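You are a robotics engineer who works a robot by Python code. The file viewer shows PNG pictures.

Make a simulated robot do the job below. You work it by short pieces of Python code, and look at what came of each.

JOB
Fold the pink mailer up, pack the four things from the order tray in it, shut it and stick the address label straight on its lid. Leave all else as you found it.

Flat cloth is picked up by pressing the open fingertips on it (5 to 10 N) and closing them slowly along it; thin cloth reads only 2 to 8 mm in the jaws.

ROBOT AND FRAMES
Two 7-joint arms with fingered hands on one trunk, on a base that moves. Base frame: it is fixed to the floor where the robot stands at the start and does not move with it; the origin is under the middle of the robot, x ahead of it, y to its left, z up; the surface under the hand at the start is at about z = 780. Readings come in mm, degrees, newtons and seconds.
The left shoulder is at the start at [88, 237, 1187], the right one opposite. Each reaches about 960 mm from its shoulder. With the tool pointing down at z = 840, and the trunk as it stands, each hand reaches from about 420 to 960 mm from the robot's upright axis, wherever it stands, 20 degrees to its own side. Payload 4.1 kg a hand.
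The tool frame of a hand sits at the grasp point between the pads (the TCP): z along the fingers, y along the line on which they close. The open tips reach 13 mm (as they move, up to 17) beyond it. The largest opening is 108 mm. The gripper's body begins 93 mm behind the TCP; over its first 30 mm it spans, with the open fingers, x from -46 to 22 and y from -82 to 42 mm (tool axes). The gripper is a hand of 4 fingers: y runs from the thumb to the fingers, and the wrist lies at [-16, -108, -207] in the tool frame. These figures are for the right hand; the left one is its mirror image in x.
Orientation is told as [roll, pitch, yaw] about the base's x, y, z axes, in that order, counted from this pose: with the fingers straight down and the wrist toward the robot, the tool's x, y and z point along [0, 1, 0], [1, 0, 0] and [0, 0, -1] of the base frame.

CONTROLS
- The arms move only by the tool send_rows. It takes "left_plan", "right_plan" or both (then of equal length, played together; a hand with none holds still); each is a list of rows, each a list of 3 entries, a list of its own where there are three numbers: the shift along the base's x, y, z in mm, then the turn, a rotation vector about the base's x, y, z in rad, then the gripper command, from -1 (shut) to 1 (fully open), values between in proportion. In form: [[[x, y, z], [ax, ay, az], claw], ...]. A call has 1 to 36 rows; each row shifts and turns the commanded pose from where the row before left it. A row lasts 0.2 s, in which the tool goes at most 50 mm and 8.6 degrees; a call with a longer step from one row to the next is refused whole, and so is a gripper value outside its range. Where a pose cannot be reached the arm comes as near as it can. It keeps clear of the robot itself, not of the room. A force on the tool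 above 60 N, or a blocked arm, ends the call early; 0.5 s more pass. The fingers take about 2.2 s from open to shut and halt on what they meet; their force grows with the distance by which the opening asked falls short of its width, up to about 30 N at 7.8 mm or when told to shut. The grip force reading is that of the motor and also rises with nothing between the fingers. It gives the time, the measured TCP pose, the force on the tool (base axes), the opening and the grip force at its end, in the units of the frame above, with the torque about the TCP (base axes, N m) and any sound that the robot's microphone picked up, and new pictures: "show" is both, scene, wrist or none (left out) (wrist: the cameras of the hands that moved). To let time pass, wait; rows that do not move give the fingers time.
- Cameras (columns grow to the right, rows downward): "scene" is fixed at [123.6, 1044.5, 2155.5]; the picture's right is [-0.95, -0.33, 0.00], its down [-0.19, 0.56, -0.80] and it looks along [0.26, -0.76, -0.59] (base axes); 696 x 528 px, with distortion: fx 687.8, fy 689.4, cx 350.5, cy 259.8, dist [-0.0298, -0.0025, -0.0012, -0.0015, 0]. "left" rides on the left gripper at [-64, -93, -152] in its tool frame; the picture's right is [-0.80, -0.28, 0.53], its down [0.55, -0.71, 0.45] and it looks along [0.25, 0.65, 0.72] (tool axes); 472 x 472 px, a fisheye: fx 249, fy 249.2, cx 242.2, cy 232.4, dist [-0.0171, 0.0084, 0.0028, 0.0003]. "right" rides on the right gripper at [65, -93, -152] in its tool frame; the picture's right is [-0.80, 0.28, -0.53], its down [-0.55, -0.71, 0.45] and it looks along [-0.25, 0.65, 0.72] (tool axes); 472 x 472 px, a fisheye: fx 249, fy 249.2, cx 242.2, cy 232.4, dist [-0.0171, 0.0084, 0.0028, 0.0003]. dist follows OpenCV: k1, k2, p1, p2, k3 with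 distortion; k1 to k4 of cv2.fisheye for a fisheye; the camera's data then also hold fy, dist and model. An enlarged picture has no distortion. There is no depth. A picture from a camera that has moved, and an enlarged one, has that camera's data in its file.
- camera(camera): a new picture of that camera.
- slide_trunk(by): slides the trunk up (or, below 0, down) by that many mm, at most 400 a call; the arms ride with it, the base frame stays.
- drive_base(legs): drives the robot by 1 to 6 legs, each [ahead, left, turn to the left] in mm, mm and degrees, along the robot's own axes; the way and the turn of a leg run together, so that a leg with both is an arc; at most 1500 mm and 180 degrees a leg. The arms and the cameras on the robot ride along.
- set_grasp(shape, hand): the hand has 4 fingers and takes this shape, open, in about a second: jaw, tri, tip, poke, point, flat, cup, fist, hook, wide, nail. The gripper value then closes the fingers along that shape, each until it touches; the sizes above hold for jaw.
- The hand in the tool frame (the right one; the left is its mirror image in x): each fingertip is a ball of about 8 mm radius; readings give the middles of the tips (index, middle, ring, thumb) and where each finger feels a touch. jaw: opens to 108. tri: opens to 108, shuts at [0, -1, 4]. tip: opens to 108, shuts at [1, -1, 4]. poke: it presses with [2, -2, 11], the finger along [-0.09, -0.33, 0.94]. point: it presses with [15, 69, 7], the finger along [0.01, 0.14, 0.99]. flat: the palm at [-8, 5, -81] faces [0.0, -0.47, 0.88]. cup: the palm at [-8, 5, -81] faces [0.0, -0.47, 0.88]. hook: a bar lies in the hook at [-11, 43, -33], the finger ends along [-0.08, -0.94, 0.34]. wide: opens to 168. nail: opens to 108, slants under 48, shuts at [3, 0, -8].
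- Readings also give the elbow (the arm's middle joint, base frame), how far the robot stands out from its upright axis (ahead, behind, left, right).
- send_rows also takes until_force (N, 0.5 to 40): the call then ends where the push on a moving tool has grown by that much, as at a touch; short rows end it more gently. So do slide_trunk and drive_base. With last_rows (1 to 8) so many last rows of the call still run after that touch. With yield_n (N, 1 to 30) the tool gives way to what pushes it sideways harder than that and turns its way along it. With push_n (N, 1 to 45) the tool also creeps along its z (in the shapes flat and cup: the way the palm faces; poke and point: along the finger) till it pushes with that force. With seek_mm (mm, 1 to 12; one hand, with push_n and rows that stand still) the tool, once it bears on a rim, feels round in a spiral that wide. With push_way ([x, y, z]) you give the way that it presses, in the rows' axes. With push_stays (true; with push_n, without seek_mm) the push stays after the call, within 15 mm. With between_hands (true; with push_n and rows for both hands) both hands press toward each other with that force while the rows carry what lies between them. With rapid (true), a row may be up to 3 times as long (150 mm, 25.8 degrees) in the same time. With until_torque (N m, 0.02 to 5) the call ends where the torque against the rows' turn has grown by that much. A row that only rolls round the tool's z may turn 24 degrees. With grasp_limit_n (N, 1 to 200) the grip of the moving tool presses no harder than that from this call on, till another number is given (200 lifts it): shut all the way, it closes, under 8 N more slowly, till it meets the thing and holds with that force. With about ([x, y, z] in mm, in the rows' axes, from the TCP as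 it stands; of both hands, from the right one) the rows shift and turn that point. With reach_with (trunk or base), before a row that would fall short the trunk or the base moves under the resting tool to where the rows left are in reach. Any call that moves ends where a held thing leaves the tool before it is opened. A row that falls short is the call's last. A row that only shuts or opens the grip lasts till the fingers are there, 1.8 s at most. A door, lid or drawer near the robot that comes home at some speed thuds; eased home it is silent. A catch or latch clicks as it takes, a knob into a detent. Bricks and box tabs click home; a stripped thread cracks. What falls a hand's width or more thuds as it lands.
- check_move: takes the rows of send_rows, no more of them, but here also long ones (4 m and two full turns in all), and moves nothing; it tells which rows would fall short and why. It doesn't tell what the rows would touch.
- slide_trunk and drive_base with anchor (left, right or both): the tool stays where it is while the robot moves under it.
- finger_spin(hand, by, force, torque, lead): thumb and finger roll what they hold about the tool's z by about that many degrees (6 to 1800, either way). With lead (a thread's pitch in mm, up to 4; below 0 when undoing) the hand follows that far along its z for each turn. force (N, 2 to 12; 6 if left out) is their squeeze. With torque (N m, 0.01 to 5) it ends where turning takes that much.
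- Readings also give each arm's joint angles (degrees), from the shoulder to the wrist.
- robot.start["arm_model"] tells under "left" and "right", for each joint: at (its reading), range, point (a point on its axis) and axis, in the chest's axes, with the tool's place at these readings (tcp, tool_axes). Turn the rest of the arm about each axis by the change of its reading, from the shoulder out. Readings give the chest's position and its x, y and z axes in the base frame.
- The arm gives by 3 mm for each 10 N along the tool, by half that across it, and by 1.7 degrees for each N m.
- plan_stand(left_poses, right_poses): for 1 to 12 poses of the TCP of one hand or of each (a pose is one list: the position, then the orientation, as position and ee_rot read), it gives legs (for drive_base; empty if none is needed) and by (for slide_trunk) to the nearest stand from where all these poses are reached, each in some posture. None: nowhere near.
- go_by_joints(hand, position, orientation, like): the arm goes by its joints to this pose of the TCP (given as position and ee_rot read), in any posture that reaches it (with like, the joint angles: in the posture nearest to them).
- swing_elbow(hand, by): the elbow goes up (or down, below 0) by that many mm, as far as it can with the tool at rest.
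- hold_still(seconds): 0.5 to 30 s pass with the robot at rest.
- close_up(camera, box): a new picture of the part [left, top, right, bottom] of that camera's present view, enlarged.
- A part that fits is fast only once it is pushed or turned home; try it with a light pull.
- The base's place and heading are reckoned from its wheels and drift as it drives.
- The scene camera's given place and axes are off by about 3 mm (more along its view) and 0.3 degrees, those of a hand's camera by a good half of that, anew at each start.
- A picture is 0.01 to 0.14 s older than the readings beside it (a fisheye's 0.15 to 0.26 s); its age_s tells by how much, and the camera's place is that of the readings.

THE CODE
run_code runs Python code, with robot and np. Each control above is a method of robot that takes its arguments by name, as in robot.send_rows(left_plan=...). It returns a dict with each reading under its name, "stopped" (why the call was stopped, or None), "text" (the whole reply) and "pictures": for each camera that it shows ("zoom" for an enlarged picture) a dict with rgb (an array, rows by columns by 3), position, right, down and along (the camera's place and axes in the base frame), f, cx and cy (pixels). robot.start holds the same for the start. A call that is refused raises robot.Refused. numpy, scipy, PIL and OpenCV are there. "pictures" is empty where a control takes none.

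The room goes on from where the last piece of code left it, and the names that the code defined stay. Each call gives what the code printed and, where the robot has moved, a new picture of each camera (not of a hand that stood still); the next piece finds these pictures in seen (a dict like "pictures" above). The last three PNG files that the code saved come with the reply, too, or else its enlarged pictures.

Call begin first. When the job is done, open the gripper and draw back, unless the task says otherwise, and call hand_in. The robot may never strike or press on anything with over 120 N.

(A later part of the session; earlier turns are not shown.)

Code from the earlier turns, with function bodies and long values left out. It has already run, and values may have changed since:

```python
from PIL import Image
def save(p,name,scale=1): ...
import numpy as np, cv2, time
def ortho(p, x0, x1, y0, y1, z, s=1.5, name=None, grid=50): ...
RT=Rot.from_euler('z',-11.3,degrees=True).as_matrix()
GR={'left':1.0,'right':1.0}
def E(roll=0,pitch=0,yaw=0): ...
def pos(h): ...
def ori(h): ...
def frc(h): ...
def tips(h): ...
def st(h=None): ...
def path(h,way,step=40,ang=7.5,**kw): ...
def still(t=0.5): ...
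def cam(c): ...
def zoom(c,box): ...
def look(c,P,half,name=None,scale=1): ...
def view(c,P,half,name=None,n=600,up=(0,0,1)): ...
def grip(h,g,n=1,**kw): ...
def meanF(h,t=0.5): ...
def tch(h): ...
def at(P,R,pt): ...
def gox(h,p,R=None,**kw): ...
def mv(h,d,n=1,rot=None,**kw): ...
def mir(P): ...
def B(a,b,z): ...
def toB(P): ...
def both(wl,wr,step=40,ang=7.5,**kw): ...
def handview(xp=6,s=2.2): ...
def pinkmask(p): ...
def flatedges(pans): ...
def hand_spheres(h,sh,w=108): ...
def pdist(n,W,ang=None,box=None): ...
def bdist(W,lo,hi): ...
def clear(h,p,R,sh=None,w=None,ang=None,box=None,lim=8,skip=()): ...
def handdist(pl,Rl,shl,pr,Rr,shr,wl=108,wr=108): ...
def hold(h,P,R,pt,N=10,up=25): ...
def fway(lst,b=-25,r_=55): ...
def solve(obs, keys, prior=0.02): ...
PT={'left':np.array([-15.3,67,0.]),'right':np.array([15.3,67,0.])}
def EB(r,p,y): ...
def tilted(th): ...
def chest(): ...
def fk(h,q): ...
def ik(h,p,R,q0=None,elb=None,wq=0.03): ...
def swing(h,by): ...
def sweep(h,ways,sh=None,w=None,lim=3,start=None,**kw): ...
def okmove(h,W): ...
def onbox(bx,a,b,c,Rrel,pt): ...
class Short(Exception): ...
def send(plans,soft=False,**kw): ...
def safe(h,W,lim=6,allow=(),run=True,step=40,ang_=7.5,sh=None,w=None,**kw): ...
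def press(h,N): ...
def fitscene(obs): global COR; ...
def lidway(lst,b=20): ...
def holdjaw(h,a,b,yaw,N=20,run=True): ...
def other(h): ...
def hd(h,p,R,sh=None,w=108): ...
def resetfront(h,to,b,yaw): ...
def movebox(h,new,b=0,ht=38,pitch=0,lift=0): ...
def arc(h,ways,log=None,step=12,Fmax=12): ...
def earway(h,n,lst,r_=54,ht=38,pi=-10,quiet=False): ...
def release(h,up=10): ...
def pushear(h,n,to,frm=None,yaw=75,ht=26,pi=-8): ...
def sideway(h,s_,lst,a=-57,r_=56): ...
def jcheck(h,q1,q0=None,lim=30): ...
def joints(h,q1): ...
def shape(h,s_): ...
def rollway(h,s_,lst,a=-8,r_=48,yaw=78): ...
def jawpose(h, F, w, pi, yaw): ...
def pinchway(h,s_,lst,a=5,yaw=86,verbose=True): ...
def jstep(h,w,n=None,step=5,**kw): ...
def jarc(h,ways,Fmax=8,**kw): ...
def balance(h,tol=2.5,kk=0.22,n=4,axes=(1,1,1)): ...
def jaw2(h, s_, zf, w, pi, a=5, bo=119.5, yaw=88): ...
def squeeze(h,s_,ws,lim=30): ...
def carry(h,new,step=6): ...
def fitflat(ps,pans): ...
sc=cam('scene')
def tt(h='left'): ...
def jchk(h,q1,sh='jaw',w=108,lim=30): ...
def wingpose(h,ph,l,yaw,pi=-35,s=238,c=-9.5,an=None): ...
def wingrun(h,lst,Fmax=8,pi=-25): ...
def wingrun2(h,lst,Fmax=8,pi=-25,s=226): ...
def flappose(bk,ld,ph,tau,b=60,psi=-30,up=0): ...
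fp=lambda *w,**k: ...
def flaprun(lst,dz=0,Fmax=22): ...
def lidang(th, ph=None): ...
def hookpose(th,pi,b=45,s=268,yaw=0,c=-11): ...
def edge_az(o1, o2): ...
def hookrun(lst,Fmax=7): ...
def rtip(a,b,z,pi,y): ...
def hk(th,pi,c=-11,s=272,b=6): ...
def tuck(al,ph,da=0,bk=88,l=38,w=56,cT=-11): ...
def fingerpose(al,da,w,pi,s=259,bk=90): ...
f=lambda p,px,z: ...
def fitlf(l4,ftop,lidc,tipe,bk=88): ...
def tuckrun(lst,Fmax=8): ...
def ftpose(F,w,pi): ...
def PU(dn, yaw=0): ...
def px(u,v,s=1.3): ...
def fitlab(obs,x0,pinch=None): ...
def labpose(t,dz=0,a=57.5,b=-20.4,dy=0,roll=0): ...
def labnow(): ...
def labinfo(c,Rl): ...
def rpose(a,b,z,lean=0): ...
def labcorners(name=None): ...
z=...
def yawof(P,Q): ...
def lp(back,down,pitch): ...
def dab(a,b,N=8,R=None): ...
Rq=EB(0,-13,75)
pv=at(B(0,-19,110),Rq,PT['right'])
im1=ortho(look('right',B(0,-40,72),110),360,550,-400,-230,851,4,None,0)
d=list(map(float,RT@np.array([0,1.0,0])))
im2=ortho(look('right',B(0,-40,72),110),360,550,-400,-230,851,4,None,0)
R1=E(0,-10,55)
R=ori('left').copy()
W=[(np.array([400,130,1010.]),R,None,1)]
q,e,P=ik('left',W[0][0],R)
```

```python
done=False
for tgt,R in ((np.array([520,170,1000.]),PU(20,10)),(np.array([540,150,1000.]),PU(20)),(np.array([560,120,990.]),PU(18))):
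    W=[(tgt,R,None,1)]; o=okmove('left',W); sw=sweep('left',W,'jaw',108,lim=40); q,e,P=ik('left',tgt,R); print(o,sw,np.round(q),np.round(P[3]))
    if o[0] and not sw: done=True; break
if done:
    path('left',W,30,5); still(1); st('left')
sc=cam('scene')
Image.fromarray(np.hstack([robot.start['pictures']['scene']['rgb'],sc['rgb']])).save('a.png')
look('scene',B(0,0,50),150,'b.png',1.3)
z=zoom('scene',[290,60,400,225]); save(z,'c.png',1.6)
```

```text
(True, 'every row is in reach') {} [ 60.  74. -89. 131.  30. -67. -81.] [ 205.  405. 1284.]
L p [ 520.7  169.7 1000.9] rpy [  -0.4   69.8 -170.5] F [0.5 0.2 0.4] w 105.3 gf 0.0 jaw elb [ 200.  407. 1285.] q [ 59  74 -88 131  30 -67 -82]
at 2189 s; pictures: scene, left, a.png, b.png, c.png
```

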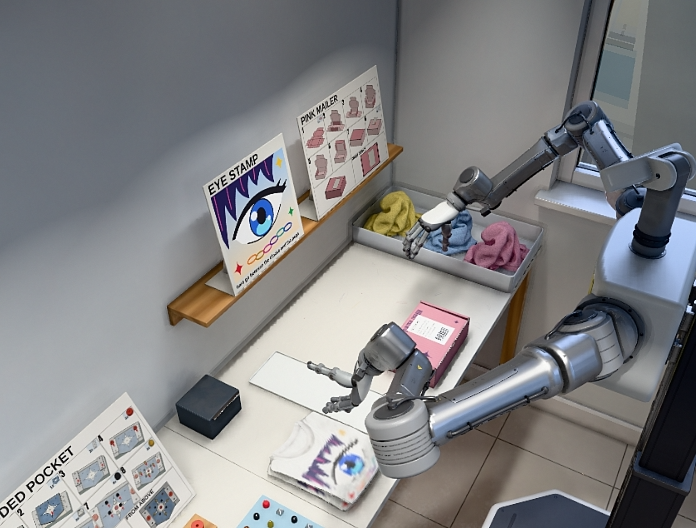

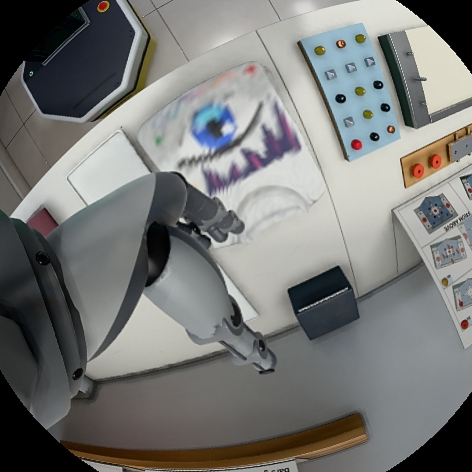

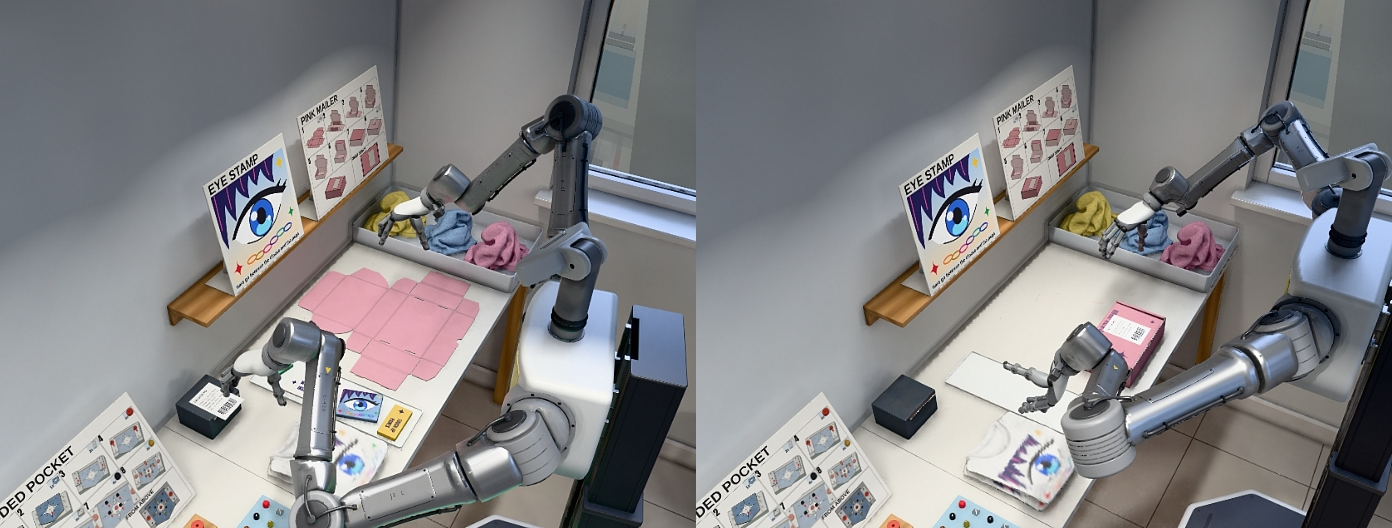

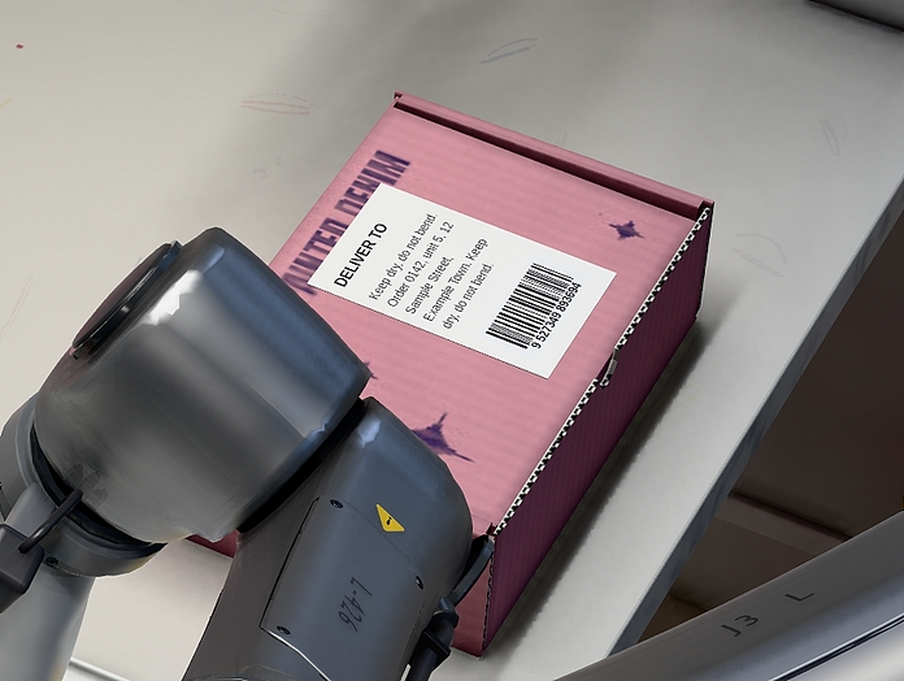

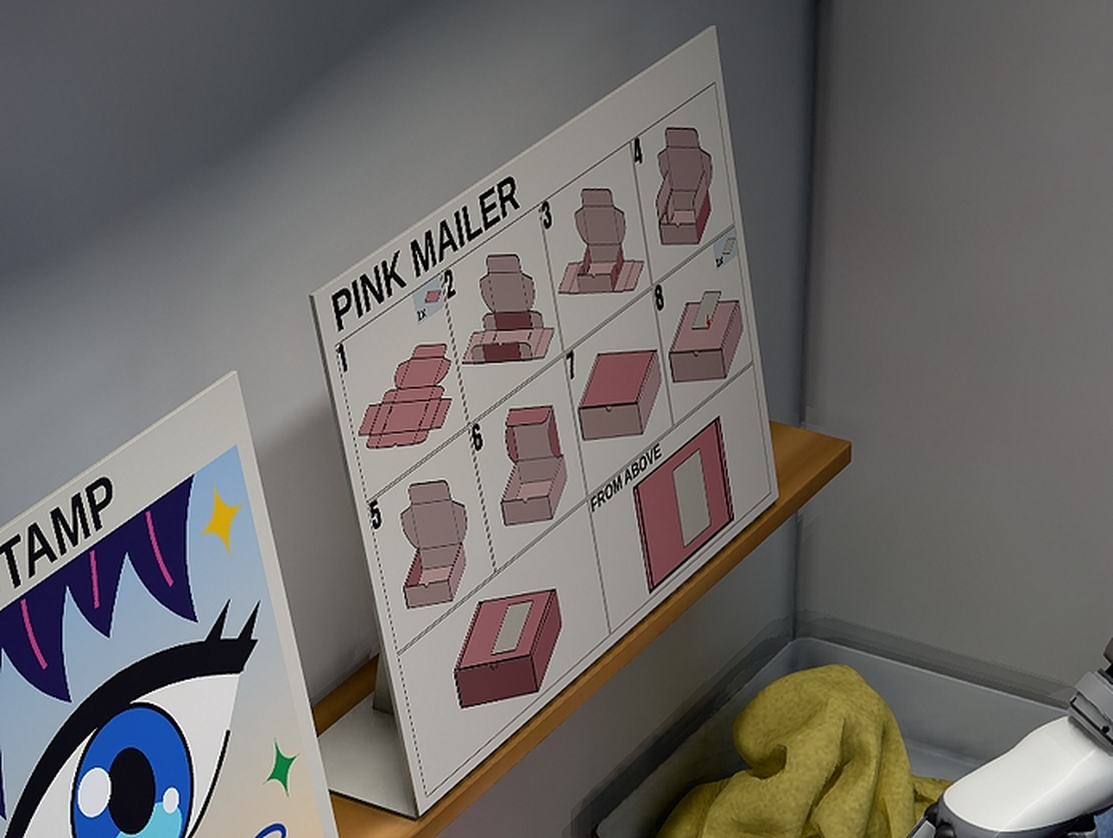

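```python
a0=look('right',B(0,0,50),150)
still(10)
a1=look('right',B(0,0,50),150)
Image.fromarray(np.hstack([a0['rgb'],a1['rgb']])).resize((1416,708),Image.LANCZOS).save('a.png')
st('left'); st('right')
```

```text
L p [ 520.7  169.7 1000.8] rpy [  -0.4   69.8 -170.5] F [ 0.2 -0.1  0. ] w 105.3 gf 0.1 jaw elb [ 200.  407. 1285.] q [ 59  74 -88 131  30 -67 -82]
R p [ 539.  -439.1  988.9] rpy [  0.1 -10.3  55.2] F [-0.2 -0.1  0.5] w 104.8 gf 0.1 jaw elb [ 216. -709. 1355.] q [  78   77 -114  100   -2   15   81]
at 2199 s; pictures: scene, a.png
```

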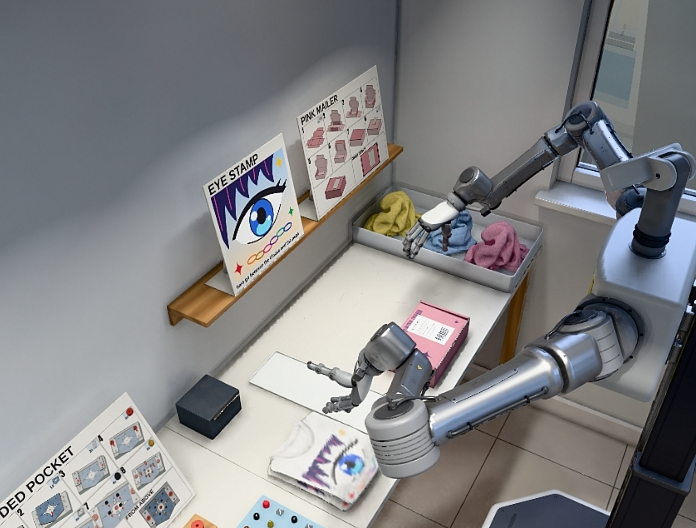

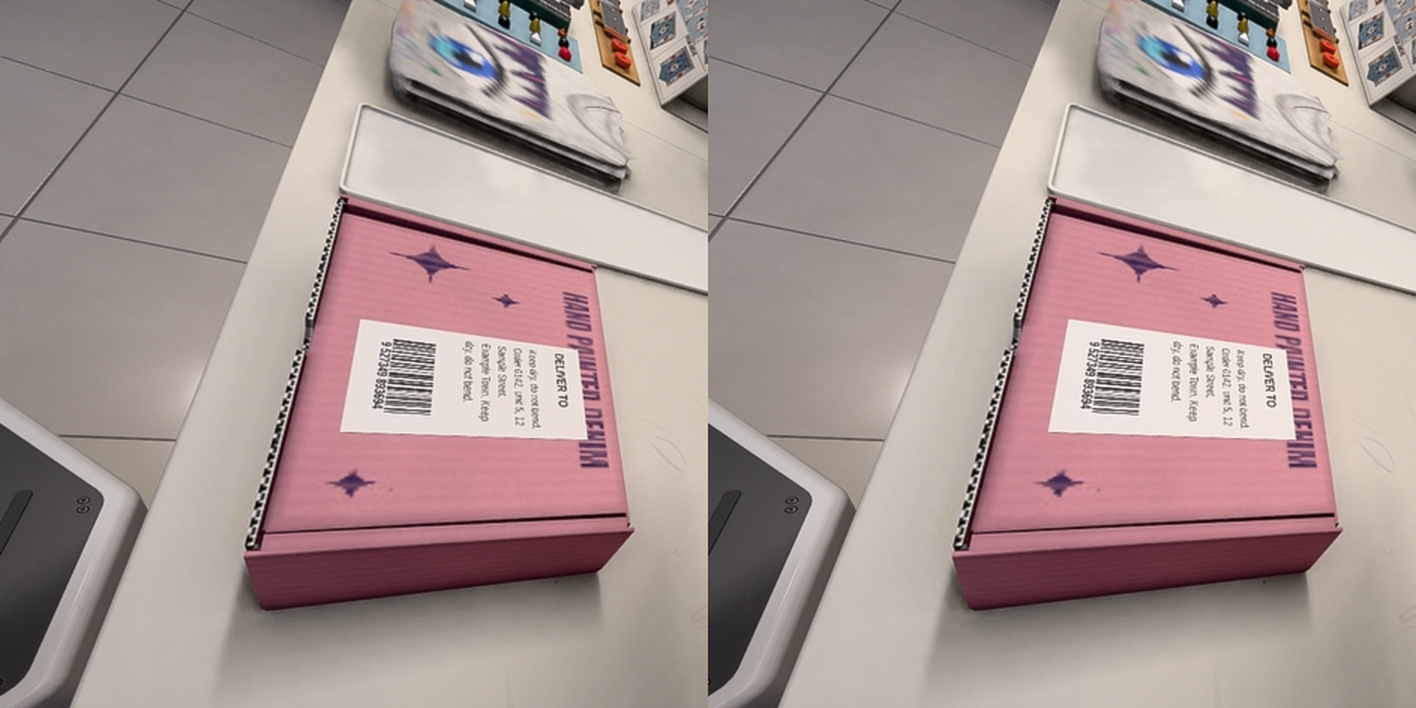

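Request:
hand_in()

```text
Handed in.
```

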